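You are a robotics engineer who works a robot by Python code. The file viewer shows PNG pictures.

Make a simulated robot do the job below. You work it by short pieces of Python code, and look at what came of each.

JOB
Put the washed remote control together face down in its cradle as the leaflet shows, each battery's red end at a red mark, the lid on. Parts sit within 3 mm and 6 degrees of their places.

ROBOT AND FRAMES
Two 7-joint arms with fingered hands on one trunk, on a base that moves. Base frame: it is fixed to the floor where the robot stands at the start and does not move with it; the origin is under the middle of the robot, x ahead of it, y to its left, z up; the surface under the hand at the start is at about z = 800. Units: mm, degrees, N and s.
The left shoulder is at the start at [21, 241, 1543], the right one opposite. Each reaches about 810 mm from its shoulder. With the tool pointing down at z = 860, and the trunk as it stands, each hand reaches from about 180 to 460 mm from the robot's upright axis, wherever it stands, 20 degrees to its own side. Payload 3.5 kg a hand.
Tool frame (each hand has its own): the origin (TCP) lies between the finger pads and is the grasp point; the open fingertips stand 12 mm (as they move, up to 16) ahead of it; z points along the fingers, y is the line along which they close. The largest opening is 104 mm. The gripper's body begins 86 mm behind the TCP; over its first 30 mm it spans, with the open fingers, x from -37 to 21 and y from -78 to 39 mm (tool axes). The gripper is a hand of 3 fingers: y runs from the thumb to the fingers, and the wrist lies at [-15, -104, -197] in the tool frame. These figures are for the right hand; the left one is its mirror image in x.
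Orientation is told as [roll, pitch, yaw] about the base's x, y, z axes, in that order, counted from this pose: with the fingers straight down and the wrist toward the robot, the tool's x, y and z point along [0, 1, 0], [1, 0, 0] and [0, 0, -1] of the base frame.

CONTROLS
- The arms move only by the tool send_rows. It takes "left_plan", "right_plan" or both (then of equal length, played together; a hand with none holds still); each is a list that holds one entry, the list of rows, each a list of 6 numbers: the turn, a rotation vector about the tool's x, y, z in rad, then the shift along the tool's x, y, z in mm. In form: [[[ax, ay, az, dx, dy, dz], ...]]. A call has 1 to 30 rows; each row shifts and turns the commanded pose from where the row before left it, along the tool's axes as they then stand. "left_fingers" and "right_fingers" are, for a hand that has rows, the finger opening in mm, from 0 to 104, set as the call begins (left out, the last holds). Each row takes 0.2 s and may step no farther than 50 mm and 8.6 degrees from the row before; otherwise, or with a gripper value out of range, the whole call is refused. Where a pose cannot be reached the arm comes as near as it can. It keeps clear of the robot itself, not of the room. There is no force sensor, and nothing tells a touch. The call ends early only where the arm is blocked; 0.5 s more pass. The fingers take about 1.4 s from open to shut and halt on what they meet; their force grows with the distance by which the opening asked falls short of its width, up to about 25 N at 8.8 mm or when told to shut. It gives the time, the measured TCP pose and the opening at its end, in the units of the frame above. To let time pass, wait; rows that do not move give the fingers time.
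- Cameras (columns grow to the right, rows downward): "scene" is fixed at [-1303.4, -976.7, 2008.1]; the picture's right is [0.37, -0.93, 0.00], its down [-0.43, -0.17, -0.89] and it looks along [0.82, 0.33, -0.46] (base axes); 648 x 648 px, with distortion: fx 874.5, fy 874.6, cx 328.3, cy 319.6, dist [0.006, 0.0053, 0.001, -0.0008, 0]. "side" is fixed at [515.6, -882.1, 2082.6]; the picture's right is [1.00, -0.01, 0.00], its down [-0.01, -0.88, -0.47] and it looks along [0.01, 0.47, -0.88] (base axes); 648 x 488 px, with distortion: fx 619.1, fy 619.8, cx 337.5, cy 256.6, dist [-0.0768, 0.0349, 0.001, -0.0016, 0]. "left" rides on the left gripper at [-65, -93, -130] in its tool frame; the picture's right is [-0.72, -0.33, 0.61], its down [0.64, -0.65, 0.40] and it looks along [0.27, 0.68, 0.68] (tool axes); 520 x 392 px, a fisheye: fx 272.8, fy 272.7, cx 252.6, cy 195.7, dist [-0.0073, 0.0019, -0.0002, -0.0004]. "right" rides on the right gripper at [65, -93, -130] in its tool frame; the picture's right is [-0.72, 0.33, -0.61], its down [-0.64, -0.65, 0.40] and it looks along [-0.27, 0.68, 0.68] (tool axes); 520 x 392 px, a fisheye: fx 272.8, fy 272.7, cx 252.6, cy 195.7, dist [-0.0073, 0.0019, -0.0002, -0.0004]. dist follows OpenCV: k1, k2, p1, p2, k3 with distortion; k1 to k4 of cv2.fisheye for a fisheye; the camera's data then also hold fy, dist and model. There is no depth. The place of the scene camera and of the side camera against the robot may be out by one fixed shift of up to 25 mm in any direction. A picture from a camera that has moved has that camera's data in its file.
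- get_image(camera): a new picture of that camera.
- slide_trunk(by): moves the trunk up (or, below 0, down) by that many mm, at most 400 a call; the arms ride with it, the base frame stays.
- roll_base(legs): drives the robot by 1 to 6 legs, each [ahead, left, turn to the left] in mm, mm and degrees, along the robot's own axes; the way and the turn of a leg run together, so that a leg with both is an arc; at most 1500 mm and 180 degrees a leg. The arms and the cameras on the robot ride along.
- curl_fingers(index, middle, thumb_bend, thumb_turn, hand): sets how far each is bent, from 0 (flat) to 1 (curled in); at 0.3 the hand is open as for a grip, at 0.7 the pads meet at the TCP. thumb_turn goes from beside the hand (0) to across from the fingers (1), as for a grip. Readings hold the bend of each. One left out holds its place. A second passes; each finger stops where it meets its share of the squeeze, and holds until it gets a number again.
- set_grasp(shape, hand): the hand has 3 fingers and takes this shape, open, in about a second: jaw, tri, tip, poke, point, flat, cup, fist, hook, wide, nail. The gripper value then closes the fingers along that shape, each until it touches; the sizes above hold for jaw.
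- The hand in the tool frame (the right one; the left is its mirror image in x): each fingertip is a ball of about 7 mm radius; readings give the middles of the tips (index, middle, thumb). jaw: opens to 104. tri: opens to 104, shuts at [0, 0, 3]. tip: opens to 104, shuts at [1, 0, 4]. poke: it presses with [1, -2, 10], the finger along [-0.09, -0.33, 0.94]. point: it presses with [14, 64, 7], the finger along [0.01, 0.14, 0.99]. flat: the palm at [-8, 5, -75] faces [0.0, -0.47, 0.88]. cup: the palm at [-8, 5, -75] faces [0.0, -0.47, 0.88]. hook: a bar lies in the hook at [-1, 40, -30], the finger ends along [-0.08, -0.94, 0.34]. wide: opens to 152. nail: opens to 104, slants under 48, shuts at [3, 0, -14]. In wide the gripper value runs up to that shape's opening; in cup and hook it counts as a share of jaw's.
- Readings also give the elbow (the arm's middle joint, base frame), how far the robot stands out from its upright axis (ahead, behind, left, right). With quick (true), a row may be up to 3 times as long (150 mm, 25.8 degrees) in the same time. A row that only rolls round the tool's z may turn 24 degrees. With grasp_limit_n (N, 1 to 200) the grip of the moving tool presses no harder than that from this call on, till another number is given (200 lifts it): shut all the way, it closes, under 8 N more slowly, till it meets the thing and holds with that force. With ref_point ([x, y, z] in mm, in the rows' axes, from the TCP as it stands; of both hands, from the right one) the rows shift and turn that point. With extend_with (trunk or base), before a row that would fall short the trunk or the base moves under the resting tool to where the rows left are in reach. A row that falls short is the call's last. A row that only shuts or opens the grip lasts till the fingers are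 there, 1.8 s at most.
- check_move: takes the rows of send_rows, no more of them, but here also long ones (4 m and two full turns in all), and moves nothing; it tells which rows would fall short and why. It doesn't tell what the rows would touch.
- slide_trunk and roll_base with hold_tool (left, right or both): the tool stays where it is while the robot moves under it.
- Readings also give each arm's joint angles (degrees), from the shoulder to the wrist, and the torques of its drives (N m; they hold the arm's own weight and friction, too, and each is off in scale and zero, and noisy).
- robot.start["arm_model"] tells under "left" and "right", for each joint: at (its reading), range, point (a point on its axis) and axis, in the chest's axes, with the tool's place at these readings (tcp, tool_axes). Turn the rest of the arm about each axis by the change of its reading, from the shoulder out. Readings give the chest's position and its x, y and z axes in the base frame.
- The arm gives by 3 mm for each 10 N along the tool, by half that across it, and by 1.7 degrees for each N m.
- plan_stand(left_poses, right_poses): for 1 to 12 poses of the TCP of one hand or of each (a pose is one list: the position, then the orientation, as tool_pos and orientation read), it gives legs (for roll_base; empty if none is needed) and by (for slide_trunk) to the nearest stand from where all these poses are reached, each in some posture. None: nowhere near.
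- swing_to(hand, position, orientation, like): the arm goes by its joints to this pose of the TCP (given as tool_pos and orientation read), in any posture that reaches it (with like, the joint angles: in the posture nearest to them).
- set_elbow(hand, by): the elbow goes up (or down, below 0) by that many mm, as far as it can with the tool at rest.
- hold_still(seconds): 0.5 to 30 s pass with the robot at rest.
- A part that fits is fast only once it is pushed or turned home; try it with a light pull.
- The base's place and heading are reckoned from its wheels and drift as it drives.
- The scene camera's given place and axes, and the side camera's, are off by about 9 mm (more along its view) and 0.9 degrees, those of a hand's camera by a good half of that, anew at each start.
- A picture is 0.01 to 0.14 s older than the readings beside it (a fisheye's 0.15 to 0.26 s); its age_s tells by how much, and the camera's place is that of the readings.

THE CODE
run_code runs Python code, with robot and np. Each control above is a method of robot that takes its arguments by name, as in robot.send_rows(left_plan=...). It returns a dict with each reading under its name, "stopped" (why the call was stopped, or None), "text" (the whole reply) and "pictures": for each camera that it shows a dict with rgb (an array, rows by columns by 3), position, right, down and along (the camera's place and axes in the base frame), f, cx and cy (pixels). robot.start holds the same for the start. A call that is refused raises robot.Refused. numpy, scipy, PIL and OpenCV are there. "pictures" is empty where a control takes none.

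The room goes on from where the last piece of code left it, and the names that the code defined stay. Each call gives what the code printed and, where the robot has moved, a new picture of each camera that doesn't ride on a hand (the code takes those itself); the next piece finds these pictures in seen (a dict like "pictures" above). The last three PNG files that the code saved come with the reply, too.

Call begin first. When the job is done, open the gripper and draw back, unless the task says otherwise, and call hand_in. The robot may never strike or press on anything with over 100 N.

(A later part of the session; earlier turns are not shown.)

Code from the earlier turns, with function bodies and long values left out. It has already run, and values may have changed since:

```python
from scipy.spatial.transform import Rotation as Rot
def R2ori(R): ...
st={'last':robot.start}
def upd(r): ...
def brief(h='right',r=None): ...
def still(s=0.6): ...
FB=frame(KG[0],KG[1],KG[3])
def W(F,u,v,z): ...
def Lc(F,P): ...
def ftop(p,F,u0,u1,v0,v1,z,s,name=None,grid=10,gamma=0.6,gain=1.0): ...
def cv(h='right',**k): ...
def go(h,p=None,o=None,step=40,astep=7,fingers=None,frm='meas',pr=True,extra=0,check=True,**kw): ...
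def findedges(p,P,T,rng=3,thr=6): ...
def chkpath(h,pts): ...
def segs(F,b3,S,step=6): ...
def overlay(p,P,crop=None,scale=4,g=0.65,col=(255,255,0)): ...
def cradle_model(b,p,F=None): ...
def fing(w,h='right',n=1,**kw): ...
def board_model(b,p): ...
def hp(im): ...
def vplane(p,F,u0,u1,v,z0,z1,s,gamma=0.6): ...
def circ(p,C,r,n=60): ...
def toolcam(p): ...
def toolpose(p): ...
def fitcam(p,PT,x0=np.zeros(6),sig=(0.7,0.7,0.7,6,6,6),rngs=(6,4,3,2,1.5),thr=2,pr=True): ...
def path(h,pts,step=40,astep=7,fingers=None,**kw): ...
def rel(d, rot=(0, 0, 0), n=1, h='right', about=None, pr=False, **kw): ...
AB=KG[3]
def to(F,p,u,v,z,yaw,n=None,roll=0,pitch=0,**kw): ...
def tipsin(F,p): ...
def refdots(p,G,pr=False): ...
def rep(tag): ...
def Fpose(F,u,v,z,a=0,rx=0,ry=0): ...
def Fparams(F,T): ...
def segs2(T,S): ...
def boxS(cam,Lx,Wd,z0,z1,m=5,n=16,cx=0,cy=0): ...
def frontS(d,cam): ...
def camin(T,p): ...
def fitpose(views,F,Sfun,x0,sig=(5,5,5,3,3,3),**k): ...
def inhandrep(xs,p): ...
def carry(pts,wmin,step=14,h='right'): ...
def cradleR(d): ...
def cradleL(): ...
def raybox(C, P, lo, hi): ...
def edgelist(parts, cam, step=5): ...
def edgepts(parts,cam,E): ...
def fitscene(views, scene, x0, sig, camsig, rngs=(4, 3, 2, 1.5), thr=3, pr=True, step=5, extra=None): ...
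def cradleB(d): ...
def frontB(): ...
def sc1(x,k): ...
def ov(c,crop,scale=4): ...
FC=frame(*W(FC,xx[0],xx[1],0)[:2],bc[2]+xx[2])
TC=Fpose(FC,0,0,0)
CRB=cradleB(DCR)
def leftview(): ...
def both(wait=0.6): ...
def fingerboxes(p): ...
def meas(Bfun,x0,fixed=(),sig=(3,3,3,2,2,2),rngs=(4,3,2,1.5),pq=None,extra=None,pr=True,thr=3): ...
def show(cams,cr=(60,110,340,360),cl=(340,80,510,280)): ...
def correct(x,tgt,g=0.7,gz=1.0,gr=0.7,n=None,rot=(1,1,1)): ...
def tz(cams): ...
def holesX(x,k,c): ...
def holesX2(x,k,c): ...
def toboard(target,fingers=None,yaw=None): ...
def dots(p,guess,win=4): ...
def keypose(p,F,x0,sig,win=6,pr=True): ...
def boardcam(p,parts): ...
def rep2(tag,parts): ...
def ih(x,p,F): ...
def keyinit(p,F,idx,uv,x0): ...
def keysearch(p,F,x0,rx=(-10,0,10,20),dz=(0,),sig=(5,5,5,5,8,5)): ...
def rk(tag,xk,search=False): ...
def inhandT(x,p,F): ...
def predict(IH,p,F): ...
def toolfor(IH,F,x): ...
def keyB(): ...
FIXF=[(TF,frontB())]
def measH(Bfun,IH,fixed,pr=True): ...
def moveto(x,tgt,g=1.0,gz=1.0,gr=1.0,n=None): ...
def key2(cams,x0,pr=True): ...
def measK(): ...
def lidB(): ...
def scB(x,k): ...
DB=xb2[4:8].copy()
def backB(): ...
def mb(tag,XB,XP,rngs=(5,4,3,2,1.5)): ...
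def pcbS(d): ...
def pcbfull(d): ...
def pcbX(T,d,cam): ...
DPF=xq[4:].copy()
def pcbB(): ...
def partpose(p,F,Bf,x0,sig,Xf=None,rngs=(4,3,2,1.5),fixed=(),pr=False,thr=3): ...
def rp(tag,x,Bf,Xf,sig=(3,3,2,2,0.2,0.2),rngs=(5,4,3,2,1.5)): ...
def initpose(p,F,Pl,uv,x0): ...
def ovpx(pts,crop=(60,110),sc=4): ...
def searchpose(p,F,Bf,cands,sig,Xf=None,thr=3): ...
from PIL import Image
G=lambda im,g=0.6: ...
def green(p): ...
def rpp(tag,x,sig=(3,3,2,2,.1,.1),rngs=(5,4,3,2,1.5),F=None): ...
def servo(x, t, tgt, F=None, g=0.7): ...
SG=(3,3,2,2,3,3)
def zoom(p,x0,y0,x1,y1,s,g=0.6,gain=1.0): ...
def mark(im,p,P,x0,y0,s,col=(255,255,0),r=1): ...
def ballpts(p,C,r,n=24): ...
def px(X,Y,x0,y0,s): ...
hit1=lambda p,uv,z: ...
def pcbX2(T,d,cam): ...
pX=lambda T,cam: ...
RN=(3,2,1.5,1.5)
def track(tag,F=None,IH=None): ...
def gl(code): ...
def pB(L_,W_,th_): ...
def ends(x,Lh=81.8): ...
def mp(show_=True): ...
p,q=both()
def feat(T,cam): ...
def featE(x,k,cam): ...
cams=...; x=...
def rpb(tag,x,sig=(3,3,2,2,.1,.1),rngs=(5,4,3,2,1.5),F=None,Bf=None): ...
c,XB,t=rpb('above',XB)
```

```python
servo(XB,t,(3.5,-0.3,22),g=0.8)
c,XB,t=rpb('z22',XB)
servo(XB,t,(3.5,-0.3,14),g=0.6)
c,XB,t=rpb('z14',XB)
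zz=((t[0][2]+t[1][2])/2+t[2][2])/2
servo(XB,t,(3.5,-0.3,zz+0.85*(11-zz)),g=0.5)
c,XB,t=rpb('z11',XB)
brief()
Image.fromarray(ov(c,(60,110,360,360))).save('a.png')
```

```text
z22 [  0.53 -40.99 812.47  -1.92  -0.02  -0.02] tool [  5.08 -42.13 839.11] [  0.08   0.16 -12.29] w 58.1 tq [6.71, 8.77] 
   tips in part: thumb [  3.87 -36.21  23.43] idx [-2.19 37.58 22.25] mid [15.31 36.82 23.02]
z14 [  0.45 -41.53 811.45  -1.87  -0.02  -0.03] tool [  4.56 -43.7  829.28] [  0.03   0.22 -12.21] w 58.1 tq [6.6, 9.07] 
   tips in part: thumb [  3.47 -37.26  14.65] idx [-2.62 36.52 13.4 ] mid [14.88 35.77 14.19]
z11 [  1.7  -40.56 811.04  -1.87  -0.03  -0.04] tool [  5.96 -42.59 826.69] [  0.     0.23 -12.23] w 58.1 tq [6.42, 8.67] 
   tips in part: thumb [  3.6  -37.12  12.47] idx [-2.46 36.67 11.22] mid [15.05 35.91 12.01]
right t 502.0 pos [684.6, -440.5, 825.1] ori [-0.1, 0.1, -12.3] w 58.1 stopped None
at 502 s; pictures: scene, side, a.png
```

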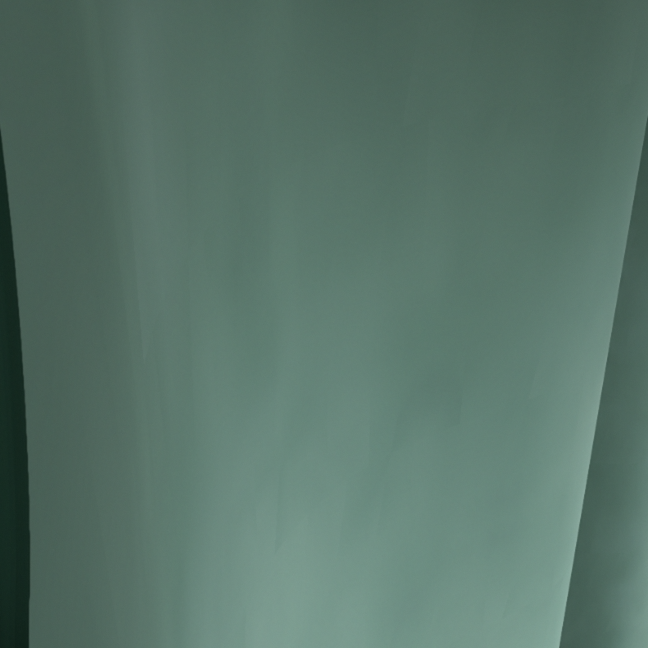

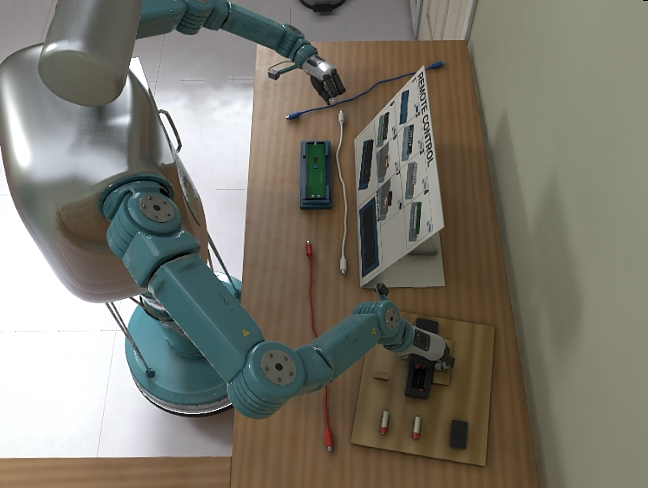

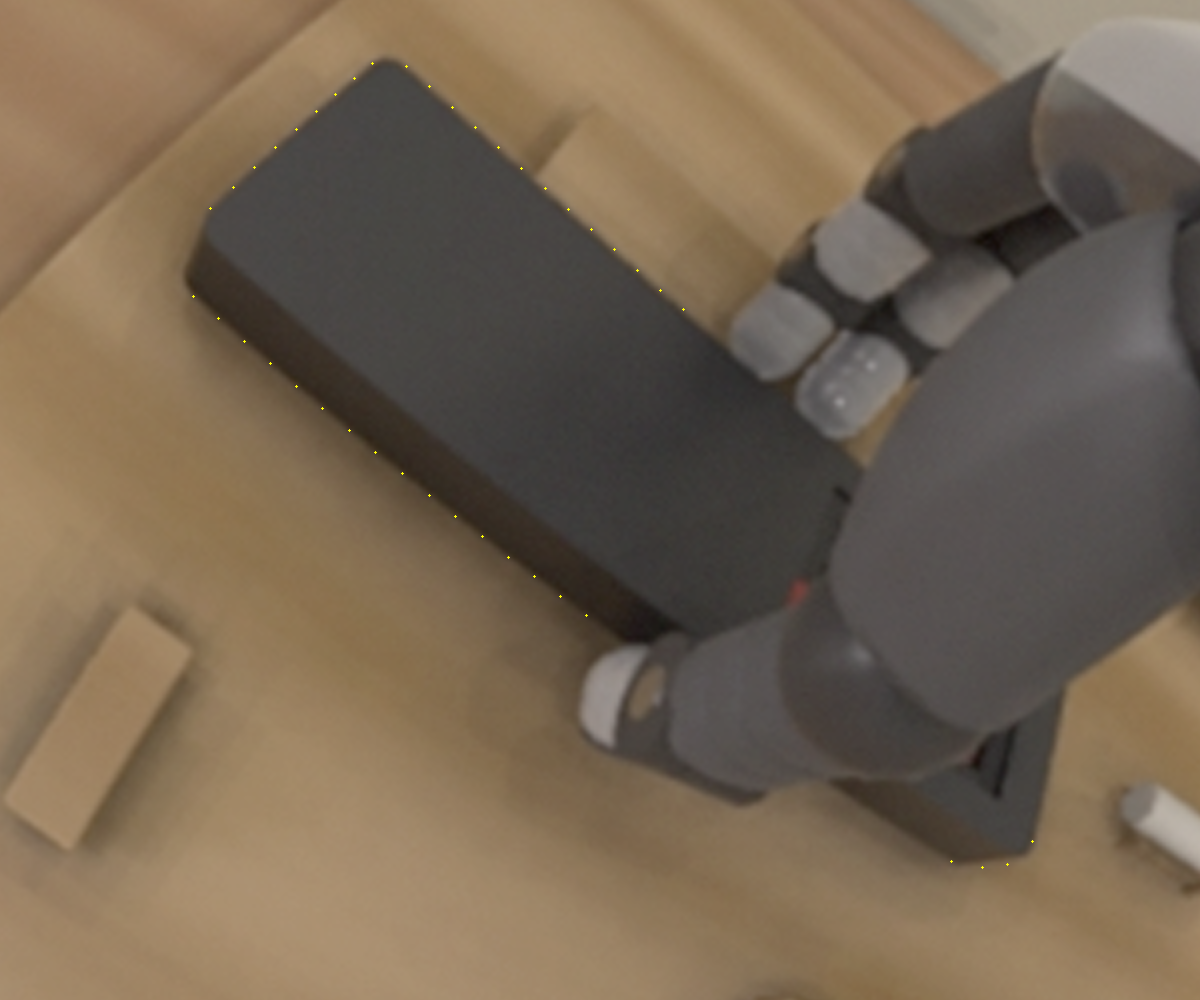

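```python
upd(robot.curl_fingers(index=0.503,middle=0.503,thumb_bend=0.538,hand='right'));print(st['last']['right_fingertips'])
c,X1,t=rpb('touch',XB,SG,RN)
upd(robot.curl_fingers(index=0.53,middle=0.53,thumb_bend=0.563,hand='right'));print(st['last']['right_fingertips'])
still(1.0)
c,X2,t=rpb('squeezed',X1,SG,RN)
IHB=inhandT(X2,c,FB)
def trackB(tag,IH,Bf,F=None):
    F=F or FB
    p=cv(keep=False);x0=predict(IH,p,F);x,c=partpose(p,F,Bf,x0,SG,None,(4,3,2,1.5))
    I2=inhandT(x,c,F);print(tag,x,'slip',I2[0]-IH[0],np.degrees(Rot.from_matrix(I2[1]@IH[1].T).as_rotvec()),'w',st['last']['right_width'],'z',st['last']['right_tool_pos'][2]);return c,x,I2
if st['last']['right_width']>40:
    rel([0,0,4.5],n=4)
    c,x,I2=trackB('lift4',IHB,backB())
Image.fromarray(ov(c,(60,110,360,360))).save('a.png')
```

```text
[[6.2, 32.8, 4.1], [-11.8, 33.0, 3.9], [0.6, -30.0, 3.6]]
touch [  1.68 -40.78 811.18  -2.13   0.12  -0.35] tool [  5.97 -42.59 826.7 ] [  0.     0.23 -12.24] w 49.3 tq [6.35, 8.49] 
   tips in part: thumb [  4.02 -31.64  12.08] idx [-1.99 31.12 11.24] mid [16.01 31.44 11.32]
[[7.2, 29.4, 5.0], [-11.1, 30.2, 5.0], [-0.4, -28.9, 4.2]]
squeezed [  1.37 -42.12 811.19  -1.91   0.17  -0.44] tool [  5.96 -42.6  827.2 ] [  0.     0.16 -12.21] w 43.0 tq [5.58, 7.89] 
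   tips in part: thumb [  4.69 -28.6   12.65] idx [-1.31 28.17 10.76] mid [14.59 27.92 10.44]
lift4 [  0.73 -42.51 813.68  -2.15  -0.4    0.16] slip [ 0.06 -0.13  0.16] [0.43 0.57 0.14] w 43.0 z 830.1
at 508 s; pictures: scene, side, a.png
```

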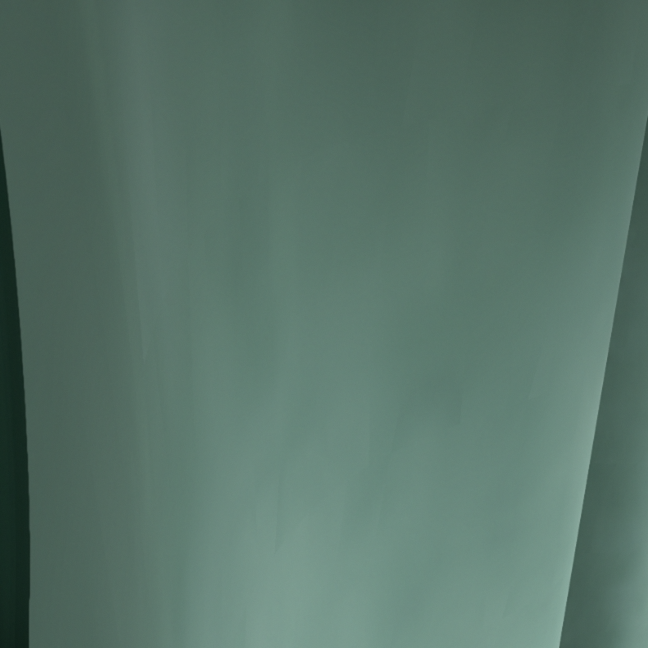

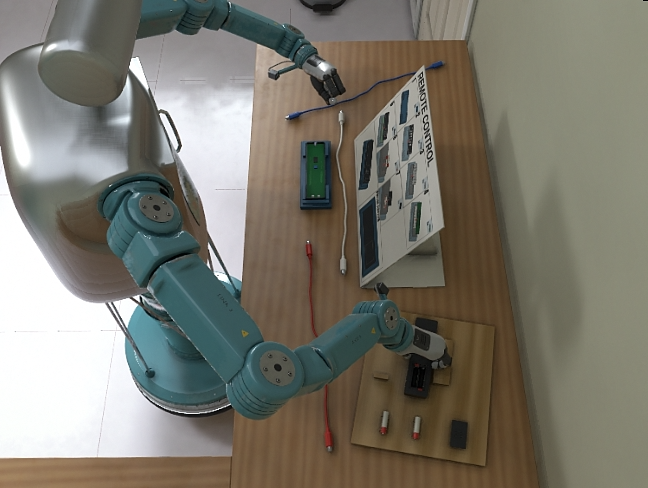

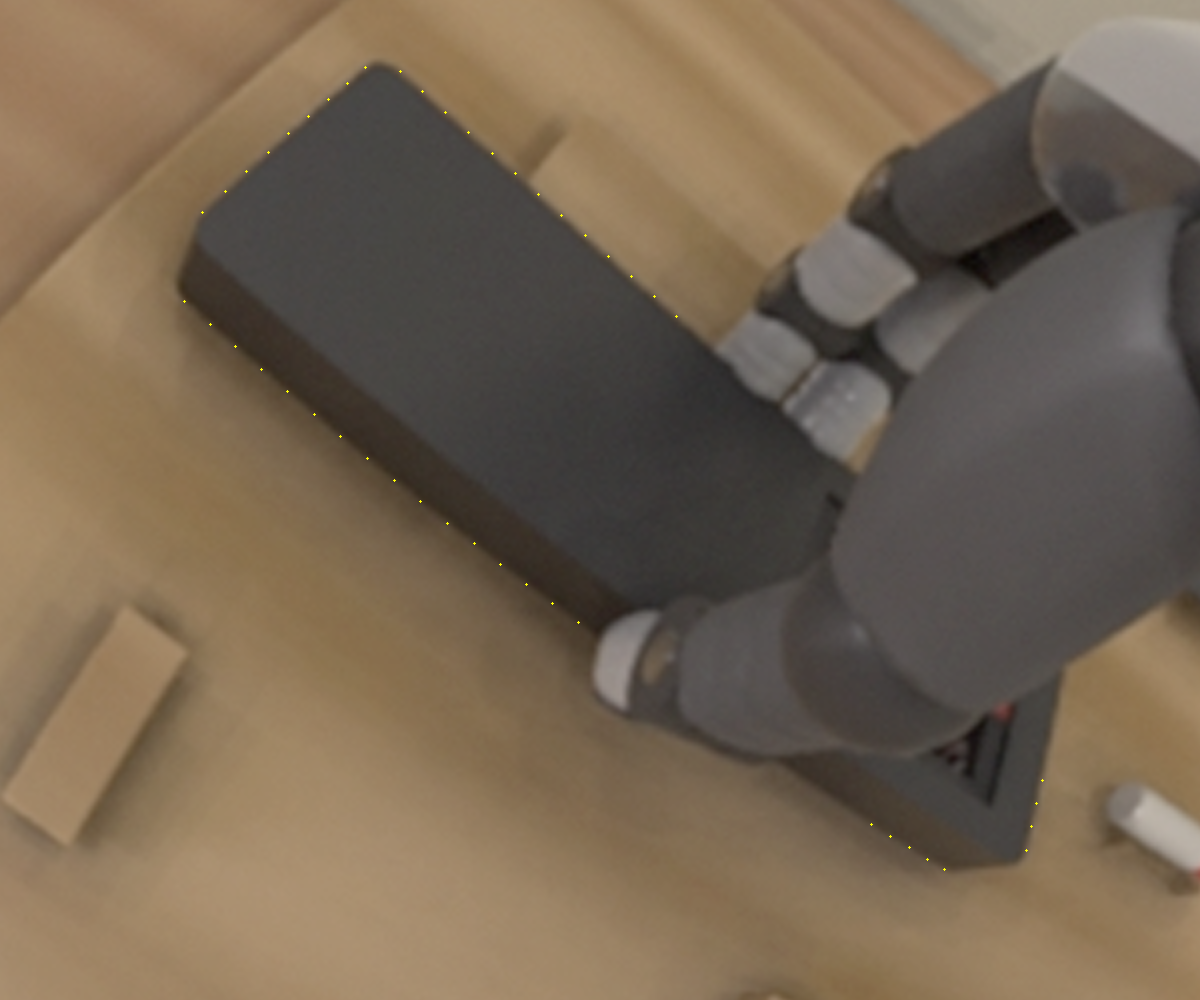

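```python
IHB=I2
rel([0,0,12],n=4)
c,x,I2=trackB('lift16',IHB,backB())
assert np.linalg.norm(I2[0]-IHB[0])<1.0
rel([0,0,18],n=4)
carry([([620,-436,862],[0,0,-10]),([520,-420,860],[0,0,-5])],41,step=14)
c,x,I2=trackB('mid1',IHB,backB())
assert np.linalg.norm(I2[0]-IHB[0])<1.5
print(st['last']['right_joint angles'])
carry([([495,-250,860],[0,0,-2]),([475,-130,862],[0,0,0])],41,step=14)
c,x,I2=trackB('mid2',IHB,backB(),FC)
print(st['last']['right_joint angles'])
Image.fromarray(ov(c,(60,110,360,360))).save('a.png')
```

```text
lift16 [ -0.56 -41.96 825.37  -2.13  -0.42   0.29] slip [-0.03 -0.07 -0.05] [ 0.05  0.11 -0.06] w 43.0 z 842.3
right t 512.2 pos [618.9, -436.1, 860.4] ori [0.1, 0.4, -10.2] w 43.0 stopped None
right t 514.2 pos [520.1, -420.3, 864.2] ori [0.1, -0.2, -5.0] w 43.0 stopped None
mid1 [  11.15 -207.25  847.61    5.09   -0.26    0.41] slip [-0.01  0.04 -0.03] [0.35 0.25 0.  ] w 43.0 z 863.9
[48.5, 91.3, -90.3, 133.9, 9.4, -58.8, 104.7]
right t 517.8 pos [494.7, -250.1, 858.2] ori [-0.1, -0.3, -2.2] w 43.0 stopped None
right t 520.0 pos [473.9, -131.3, 862.6] ori [-0.2, 0.2, 0.2] w 43.0 stopped None
mid2 [173.25  11.57 845.9   -0.35  -0.6    0.18] slip [0.07 0.09 0.03] [0.3  0.29 0.05] w 43.0 z 862.7
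[57.5, 32.1, -89.8, 124.0, 17.2, -104.6, 107.9]
at 521 s; pictures: scene, side, a.png
```

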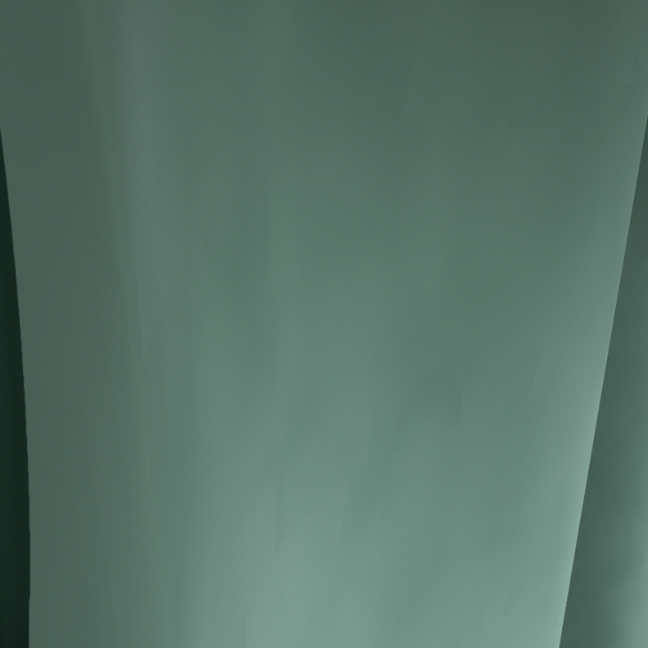

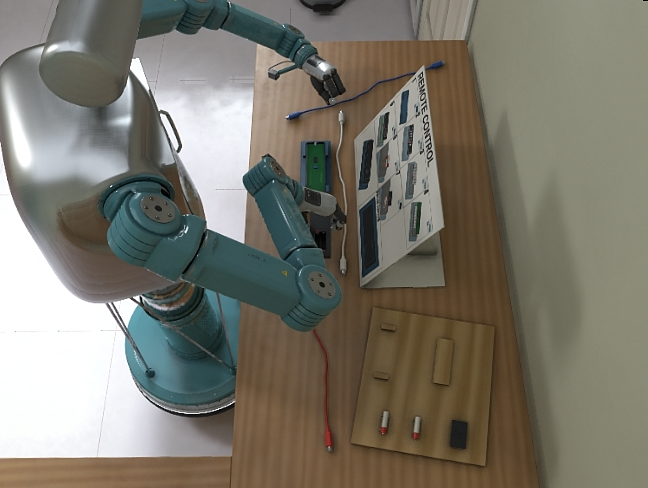

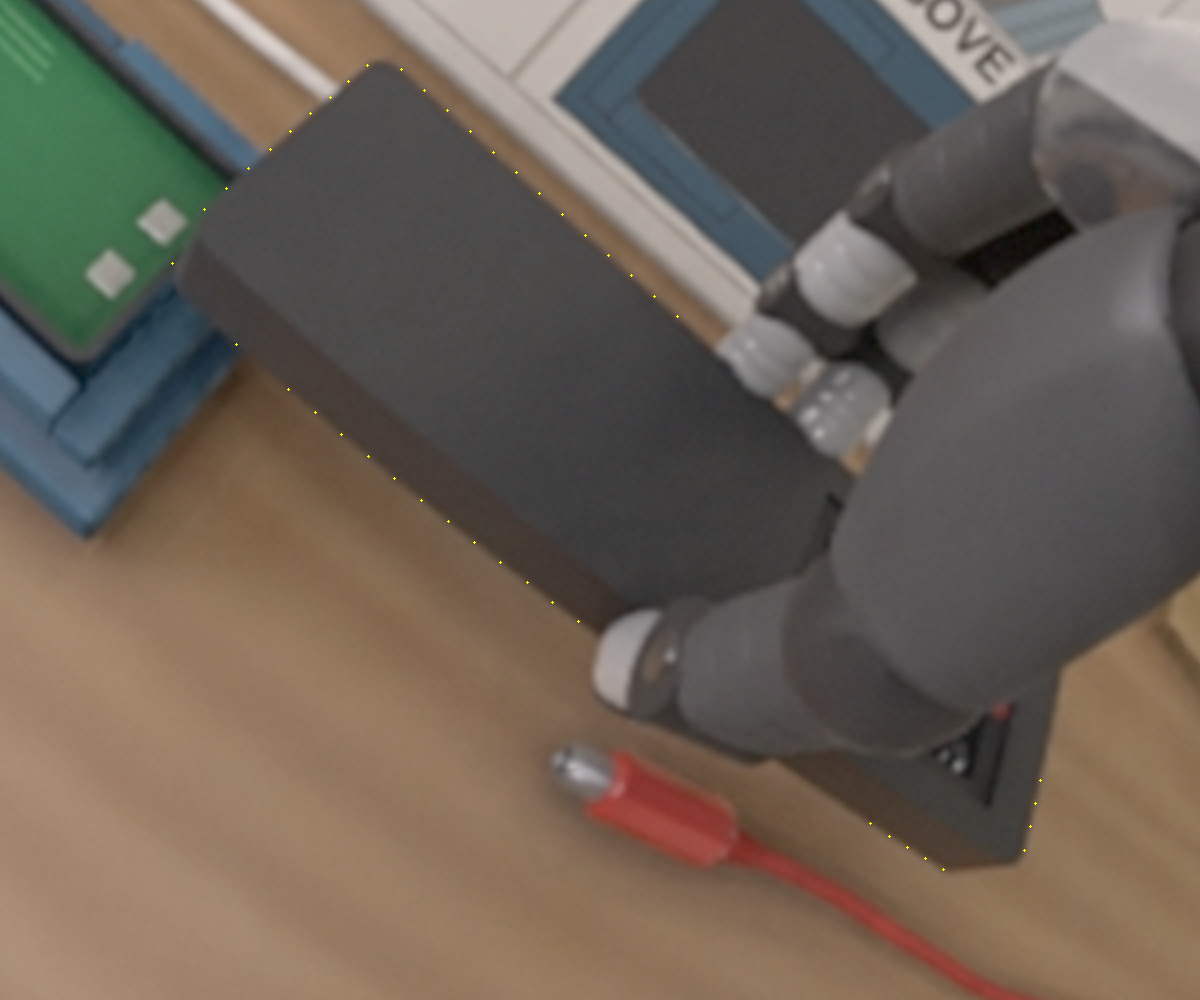

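```python
Pt,Rt_=toolfor(IHB,FC,[0.3,0.2,845,0,0,0]);print(Pt,R2ori(Rt_))
carry([(Pt,R2ori(Rt_))],41,step=14)
print(st['last']['right_joint angles'])
p,q=both()
x0=predict(IHB,p,FC)
x,cams=meas(backB(),x0,fixed=FIXF,pq=(p,q),rngs=(4,3,2,1.5))
print('rigid',predict(IHB,cams[0],FC))
show(cams,(60,110,340,360),(340,60,510,280))
qs=[leftview() for i in range(4)];qa=dict(qs[0]);qa['rgb']=np.mean([a['rgb'] for a in qs],0)
Image.fromarray(zoom(qa,370,90,490,240,8,0.5,1.2)).save('c.png')
```

```text
[461.93  42.68 861.18] [-0.13 -0.1   0.41]
right t 523.6 pos [464.4, 44.5, 859.5] ori [-0.1, -0.1, 0.4] w 43.1 stopped None
[61.2, -0.6, -87.9, 88.5, 19.6, -102.5, 104.7]
fit [ -1.35   1.83 843.82  -0.04   0.35   0.26] sd [0.12 0.13 0.13 0.1  0.23 0.1 ] n 300 med 0.12
rigid [ -1.1    1.73 843.9    0.19   0.07   0.12]
at 524 s; pictures: scene, side, a.png, b.png, c.png
```

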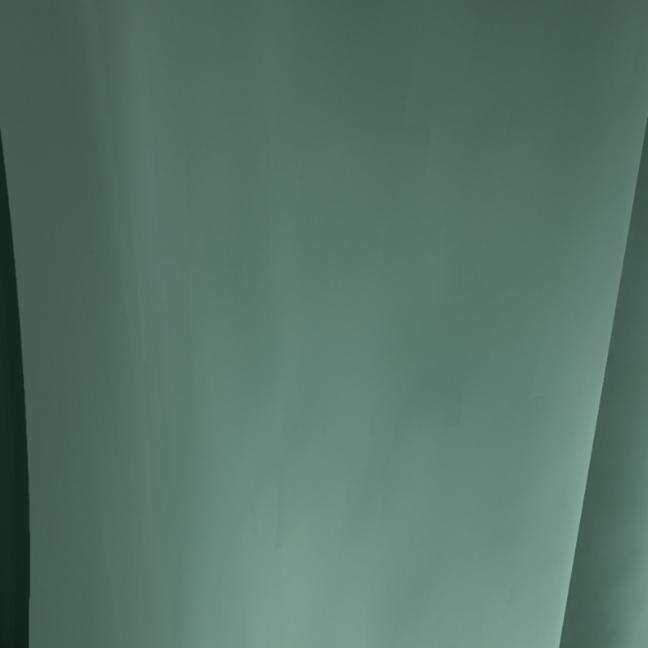

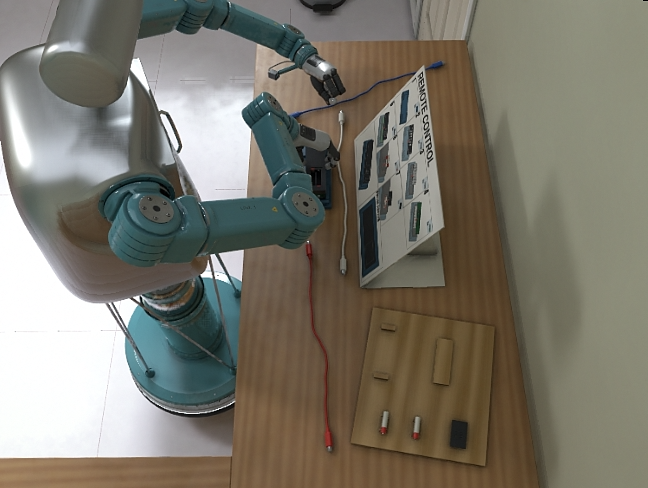

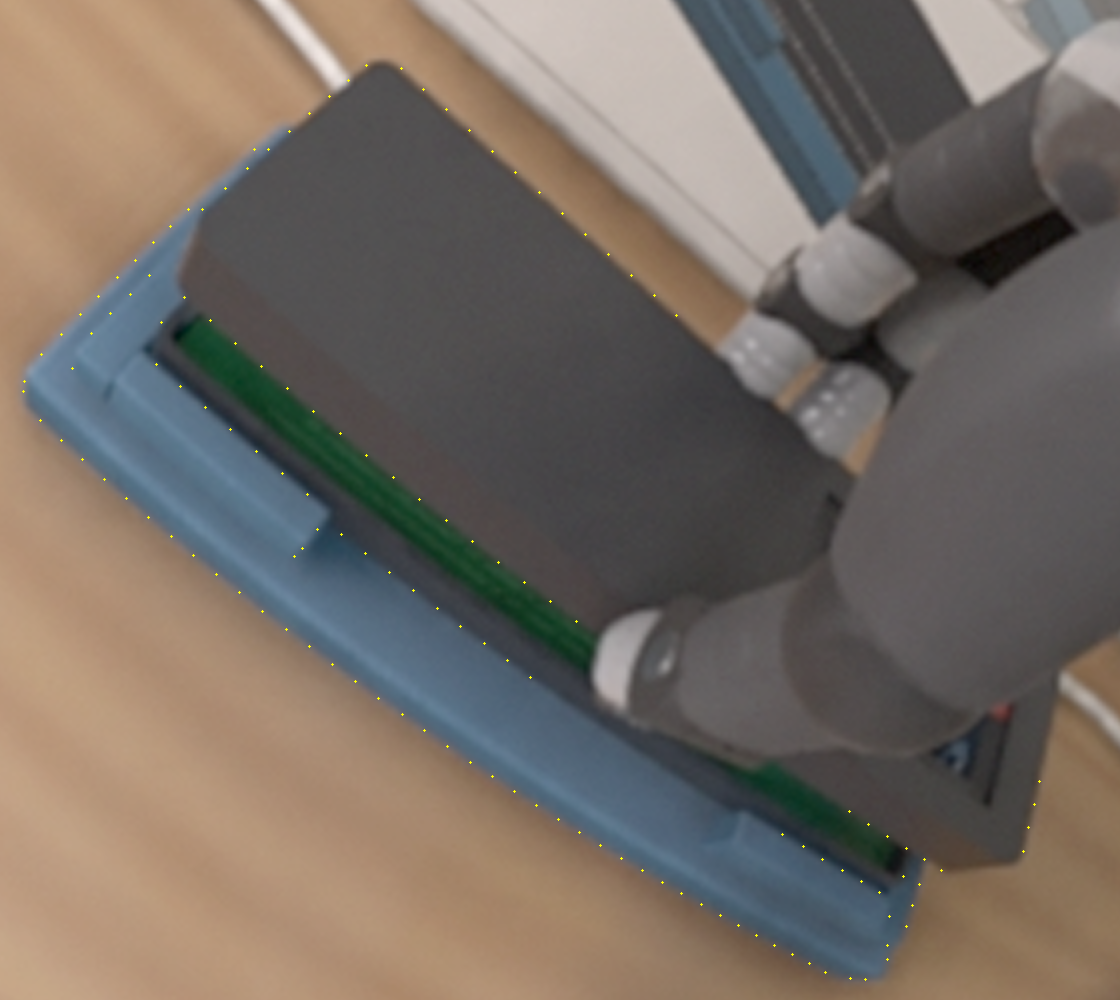

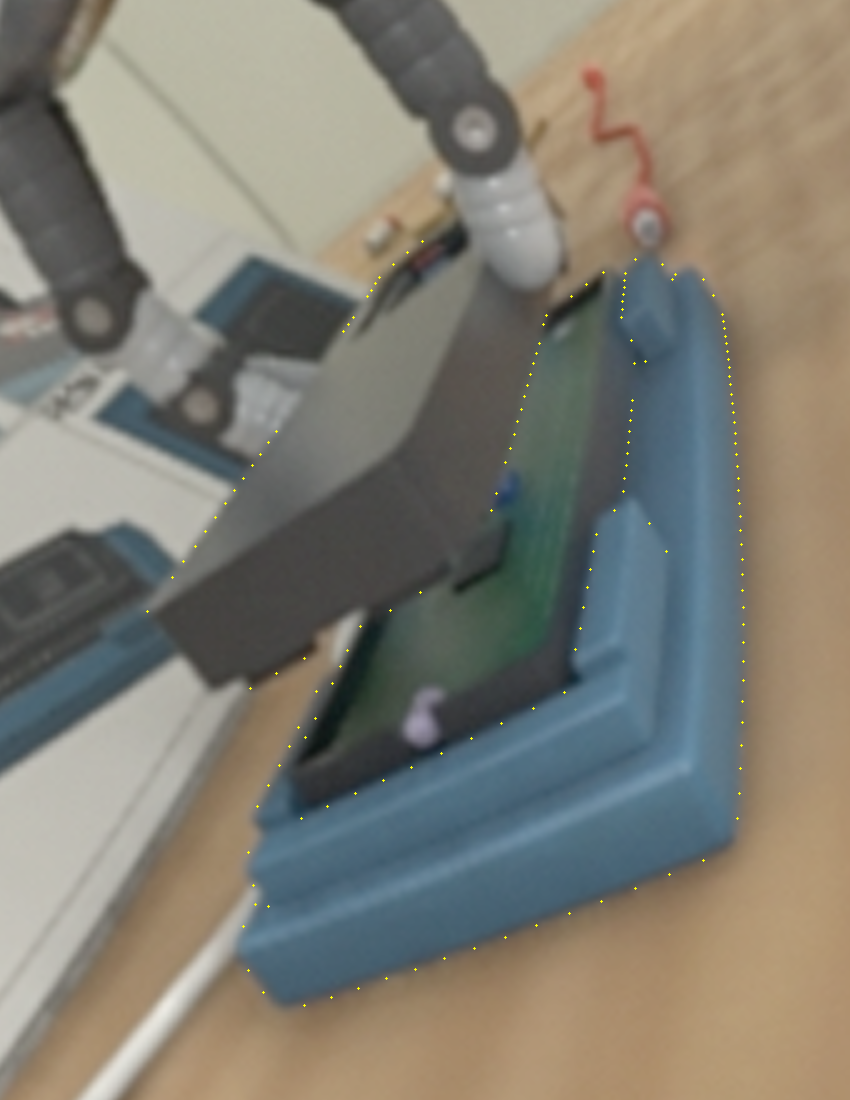

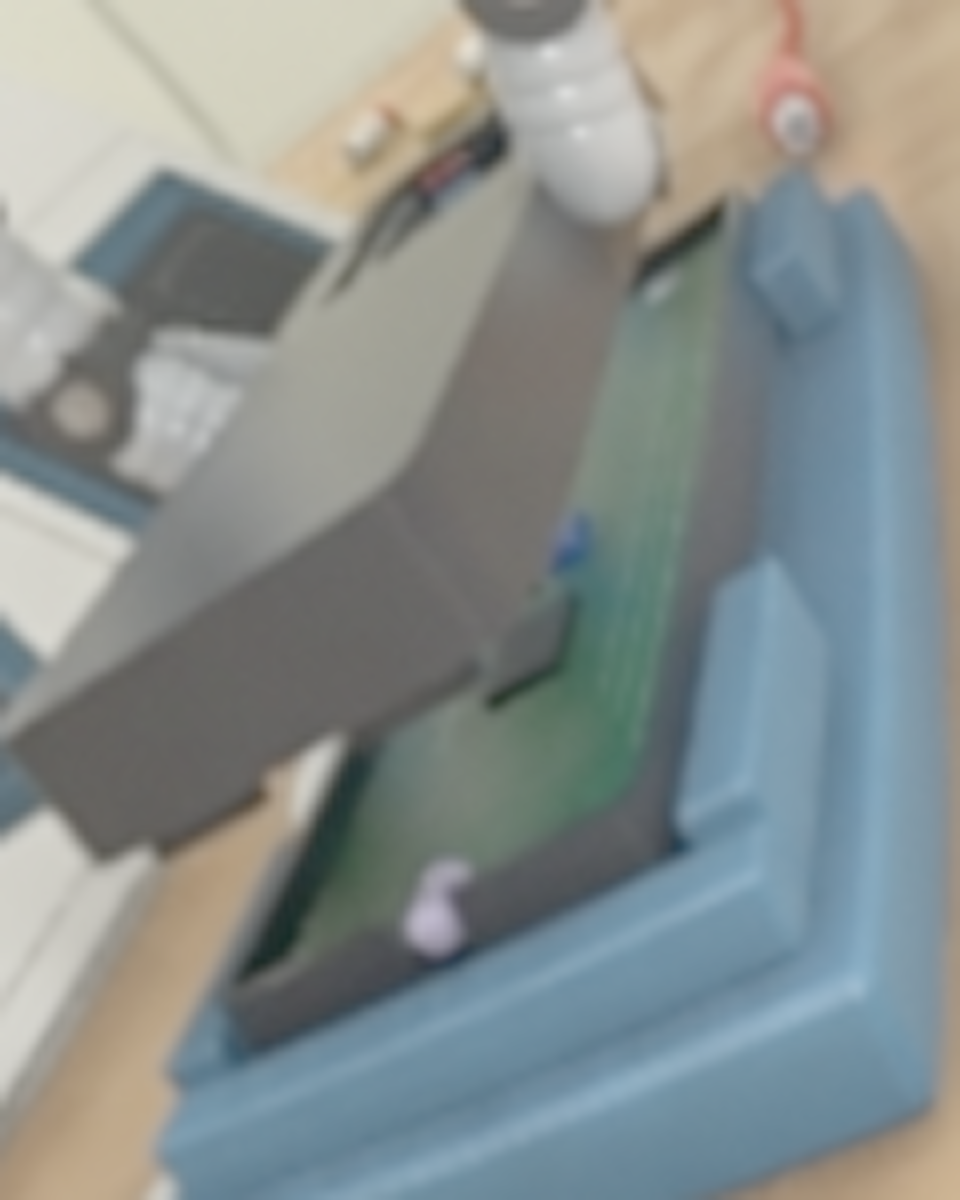

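```python
xa=(x+predict(IHB,cams[0],FC))/2
IHB2=inhandT(xa,cams[0],FC)
def mbk(show_=True,TFx=None):
    p,q=both();x0=predict(IHB2,p,FC)
    x,cams=meas(backB(),x0,fixed=FIXF,pq=(p,q),rngs=(3,2,1.5),pr=False)
    xr=predict(IHB2,cams[0],FC);xm=(x+xr)/2
    print('rigid',xr,'edges',x,'w',st['last']['right_width'],'tq',st['last']['right_joint torques'][:4],'z',st['last']['right_tool_pos'][2])
    if show_:
        Image.fromarray(np.hstack([zoom(cams[0],80,150,160,230,8,0.5,1.3),zoom(cams[1],385,160,465,240,8,0.5,1.2)])).save('a.png')
    return xm,cams
correct(xa,[0.2,0.2,835,0,0,0],g=0.7,gz=0.9,gr=0.7,n=3)
xm,cams=mbk()
# fit front and back shell together
p,q=cams[0],cams[1]
def fitFB(p,q,xm,xf=(0.0,0.2,0.0)):
    fb=fingerboxes(p)
    xx,cc=fitscene([p,q],lambda x,k:[(TC,CRB),(Fpose(FC,*x[:6]),backB()),(Fpose(FC,x[6],x[7],819.35,x[8]),frontB()),fb],np.r_[xm,xf],(1,1,1,1,1,1,1,1,.5),[(0.05,0.3),(0.05,0.3)],rngs=(2,1.5))
    return xx,cc
xx,cc=fitFB(p,q,xm)
Image.fromarray(ov(cc[0],(60,110,340,360))).save('b.png');Image.fromarray(ov(cc[1],(340,60,510,280),5)).save('c.png')
```

```text
rigid [ -0.4   -0.22 836.26   0.06   0.11   0.11] edges [ -0.31  -0.23 836.36   0.21   0.06   0.49] w 43.1 tq [9.04, -4.77, 3.19, 1.85] z 852.9
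fit [ -0.29  -0.26 836.37   0.22   0.04   0.5   -0.     0.09  -0.  ] sd [0.1  0.13 0.13 0.1  0.22 0.1  1.   0.12 0.26] n 273 med 0.09
at 526 s; pictures: scene, side, a.png, b.png, c.png
```

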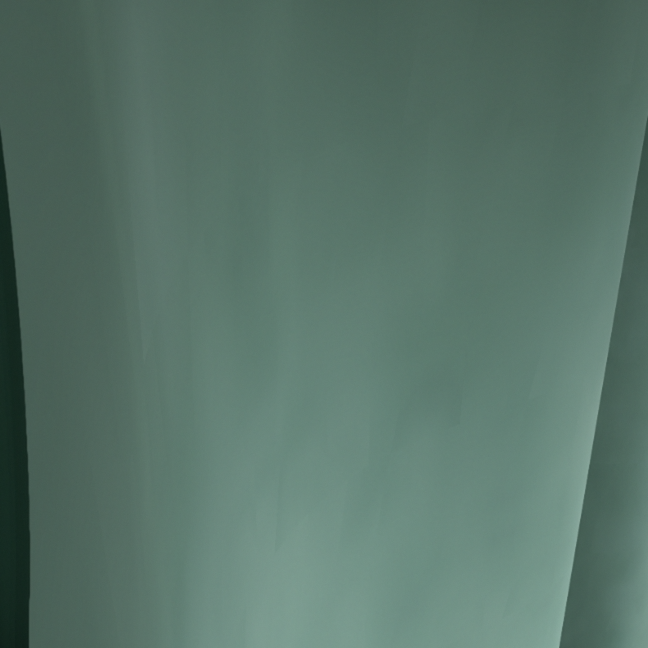

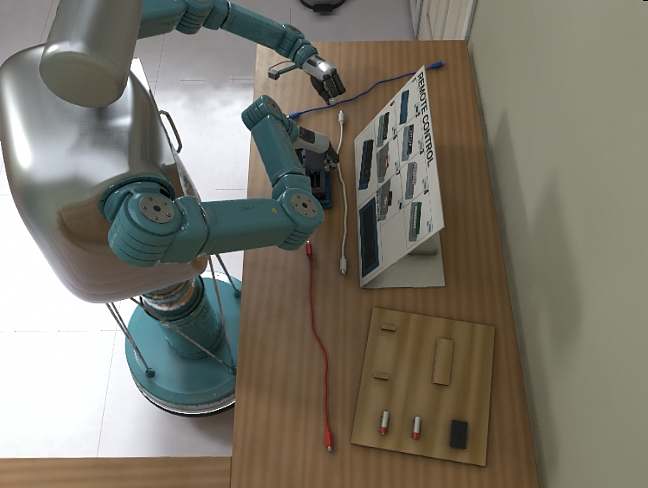

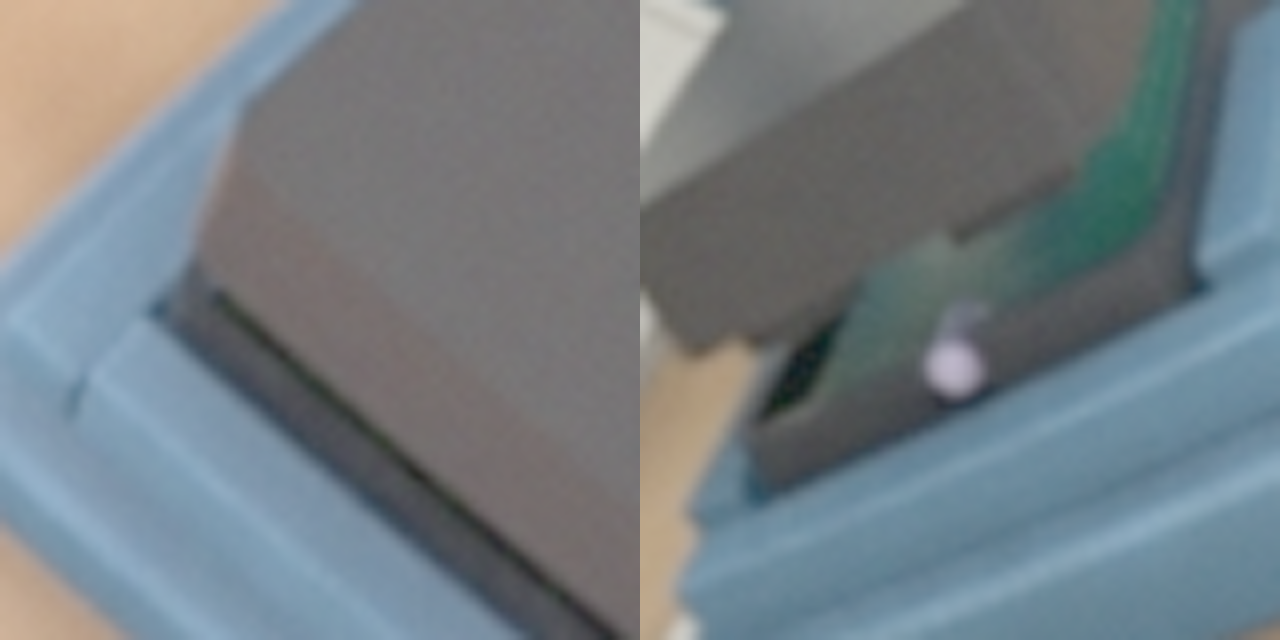

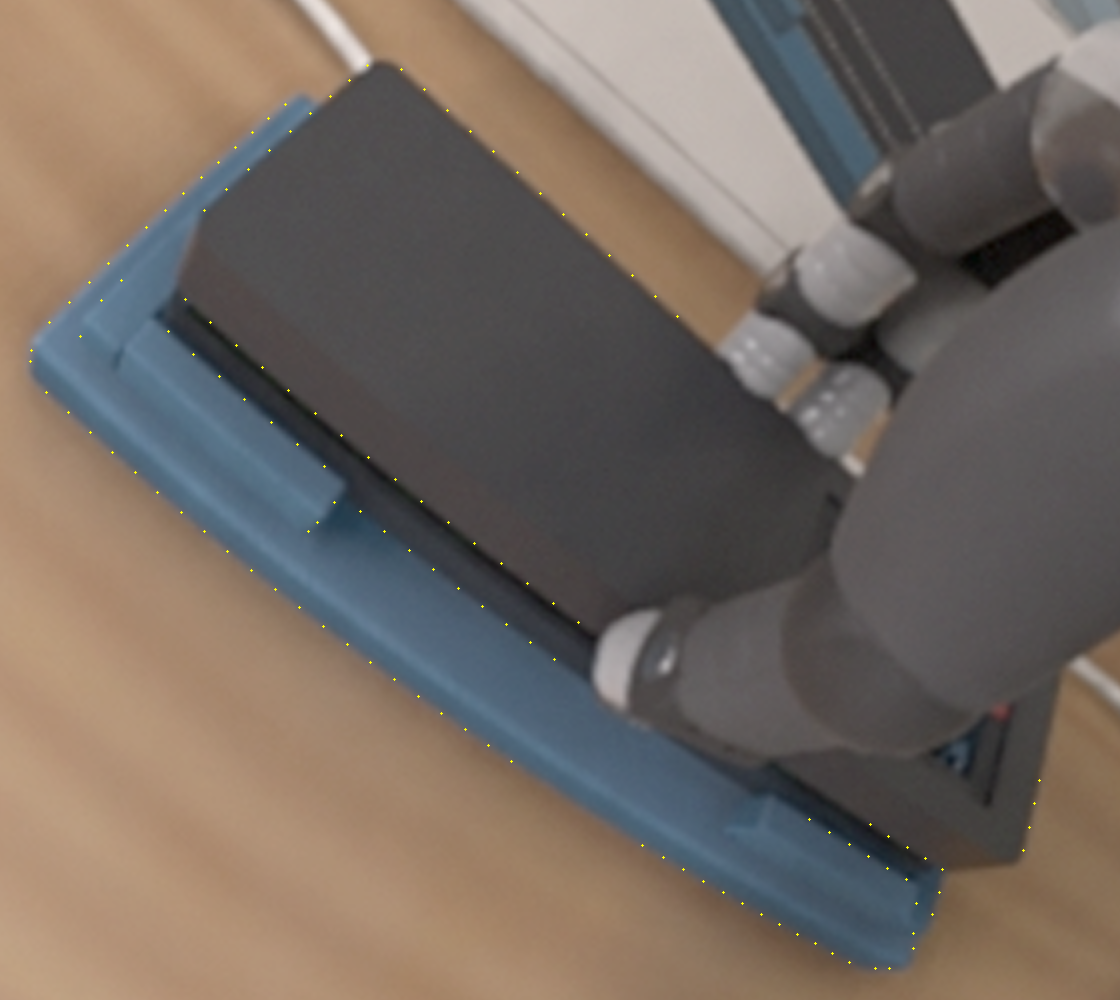

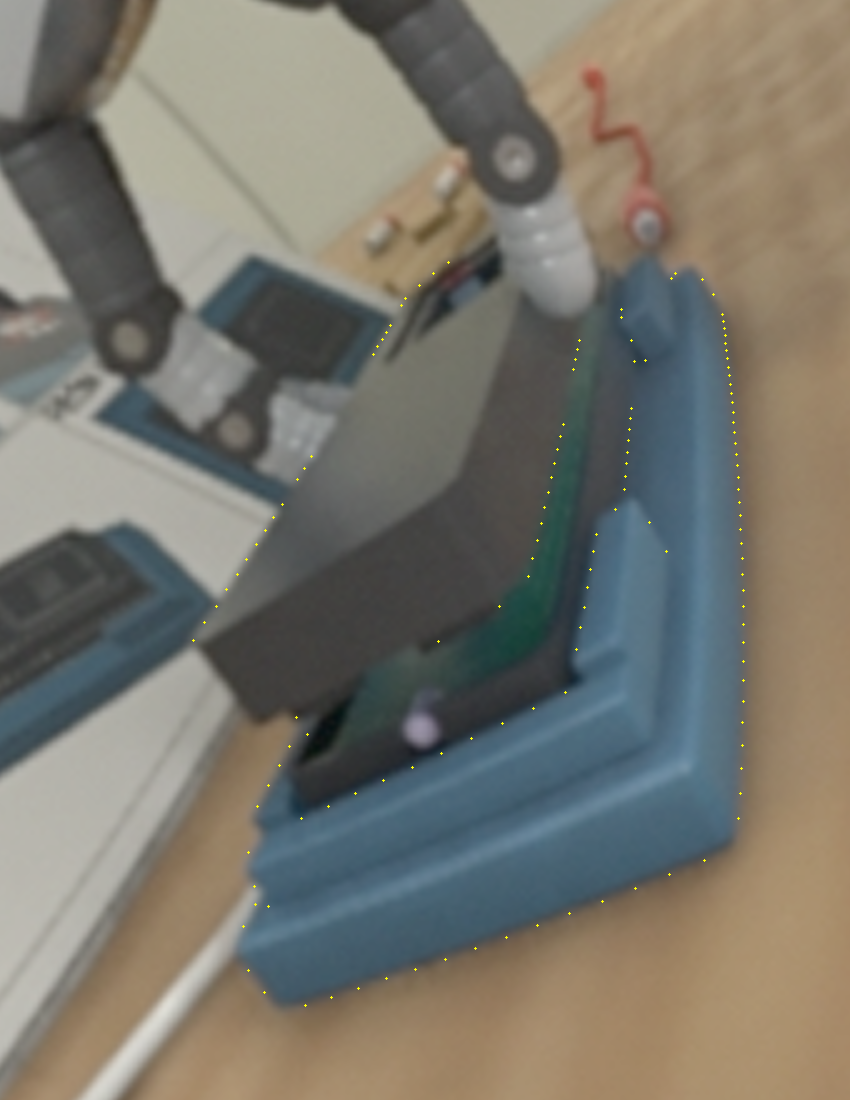

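```python
def wire(T,lo,hi,step=2.0):
    o=[];lo=np.array(lo,float);hi=np.array(hi,float)
    for ax in range(3):
        a,b=[k for k in range(3) if k!=ax]
        for sa in (lo[a],hi[a]):
            for sb in (lo[b],hi[b]):
                s=np.linspace(lo[ax],hi[ax],max(2,int((hi[ax]-lo[ax])/step)+1));Q=np.zeros((len(s),3));Q[:,ax]=s;Q[:,a]=sa;Q[:,b]=sb;o.append(Q)
    return T[0]+np.vstack(o)@T[1].T
def avgq(n=4):
    qs=[leftview() for i in range(n)];qa=dict(qs[0]);qa['rgb']=np.mean([a['rgb'] for a in qs],0);return qa
def avgp(cam,n=4):
    ps=[cv(keep=False,wait=0) for i in range(n)];pa=dict(cam);pa['rgb']=np.mean([a['rgb'] for a in ps],0);return pa
qa=avgq();pa=avgp(cc[0])
def wshow(xb,xf=(0,0.1,0)):
    out=[]
    for cam,box,s,nm in ((qa,(370,135,470,235),11,'a.png'),(pa,(85,115,185,215),11,'b.png'),(pa,(255,270,335,350),12,'c.png')):
        im=zoom(cam,*box,s,0.5,1.25)
        mark(im,cam,wire(Fpose(FC,*xb),*backB()[0][:2],3),box[0],box[1],s)
        mark(im,cam,wire(Fpose(FC,xf[0],xf[1],819.35,xf[2]),*frontB()[0][:2],3),box[0],box[1],s,(255,0,0))
        Image.fromarray(im).save(nm)
wshow(xm)
```

```text
at 526 s; pictures: a.png, b.png, c.png
```

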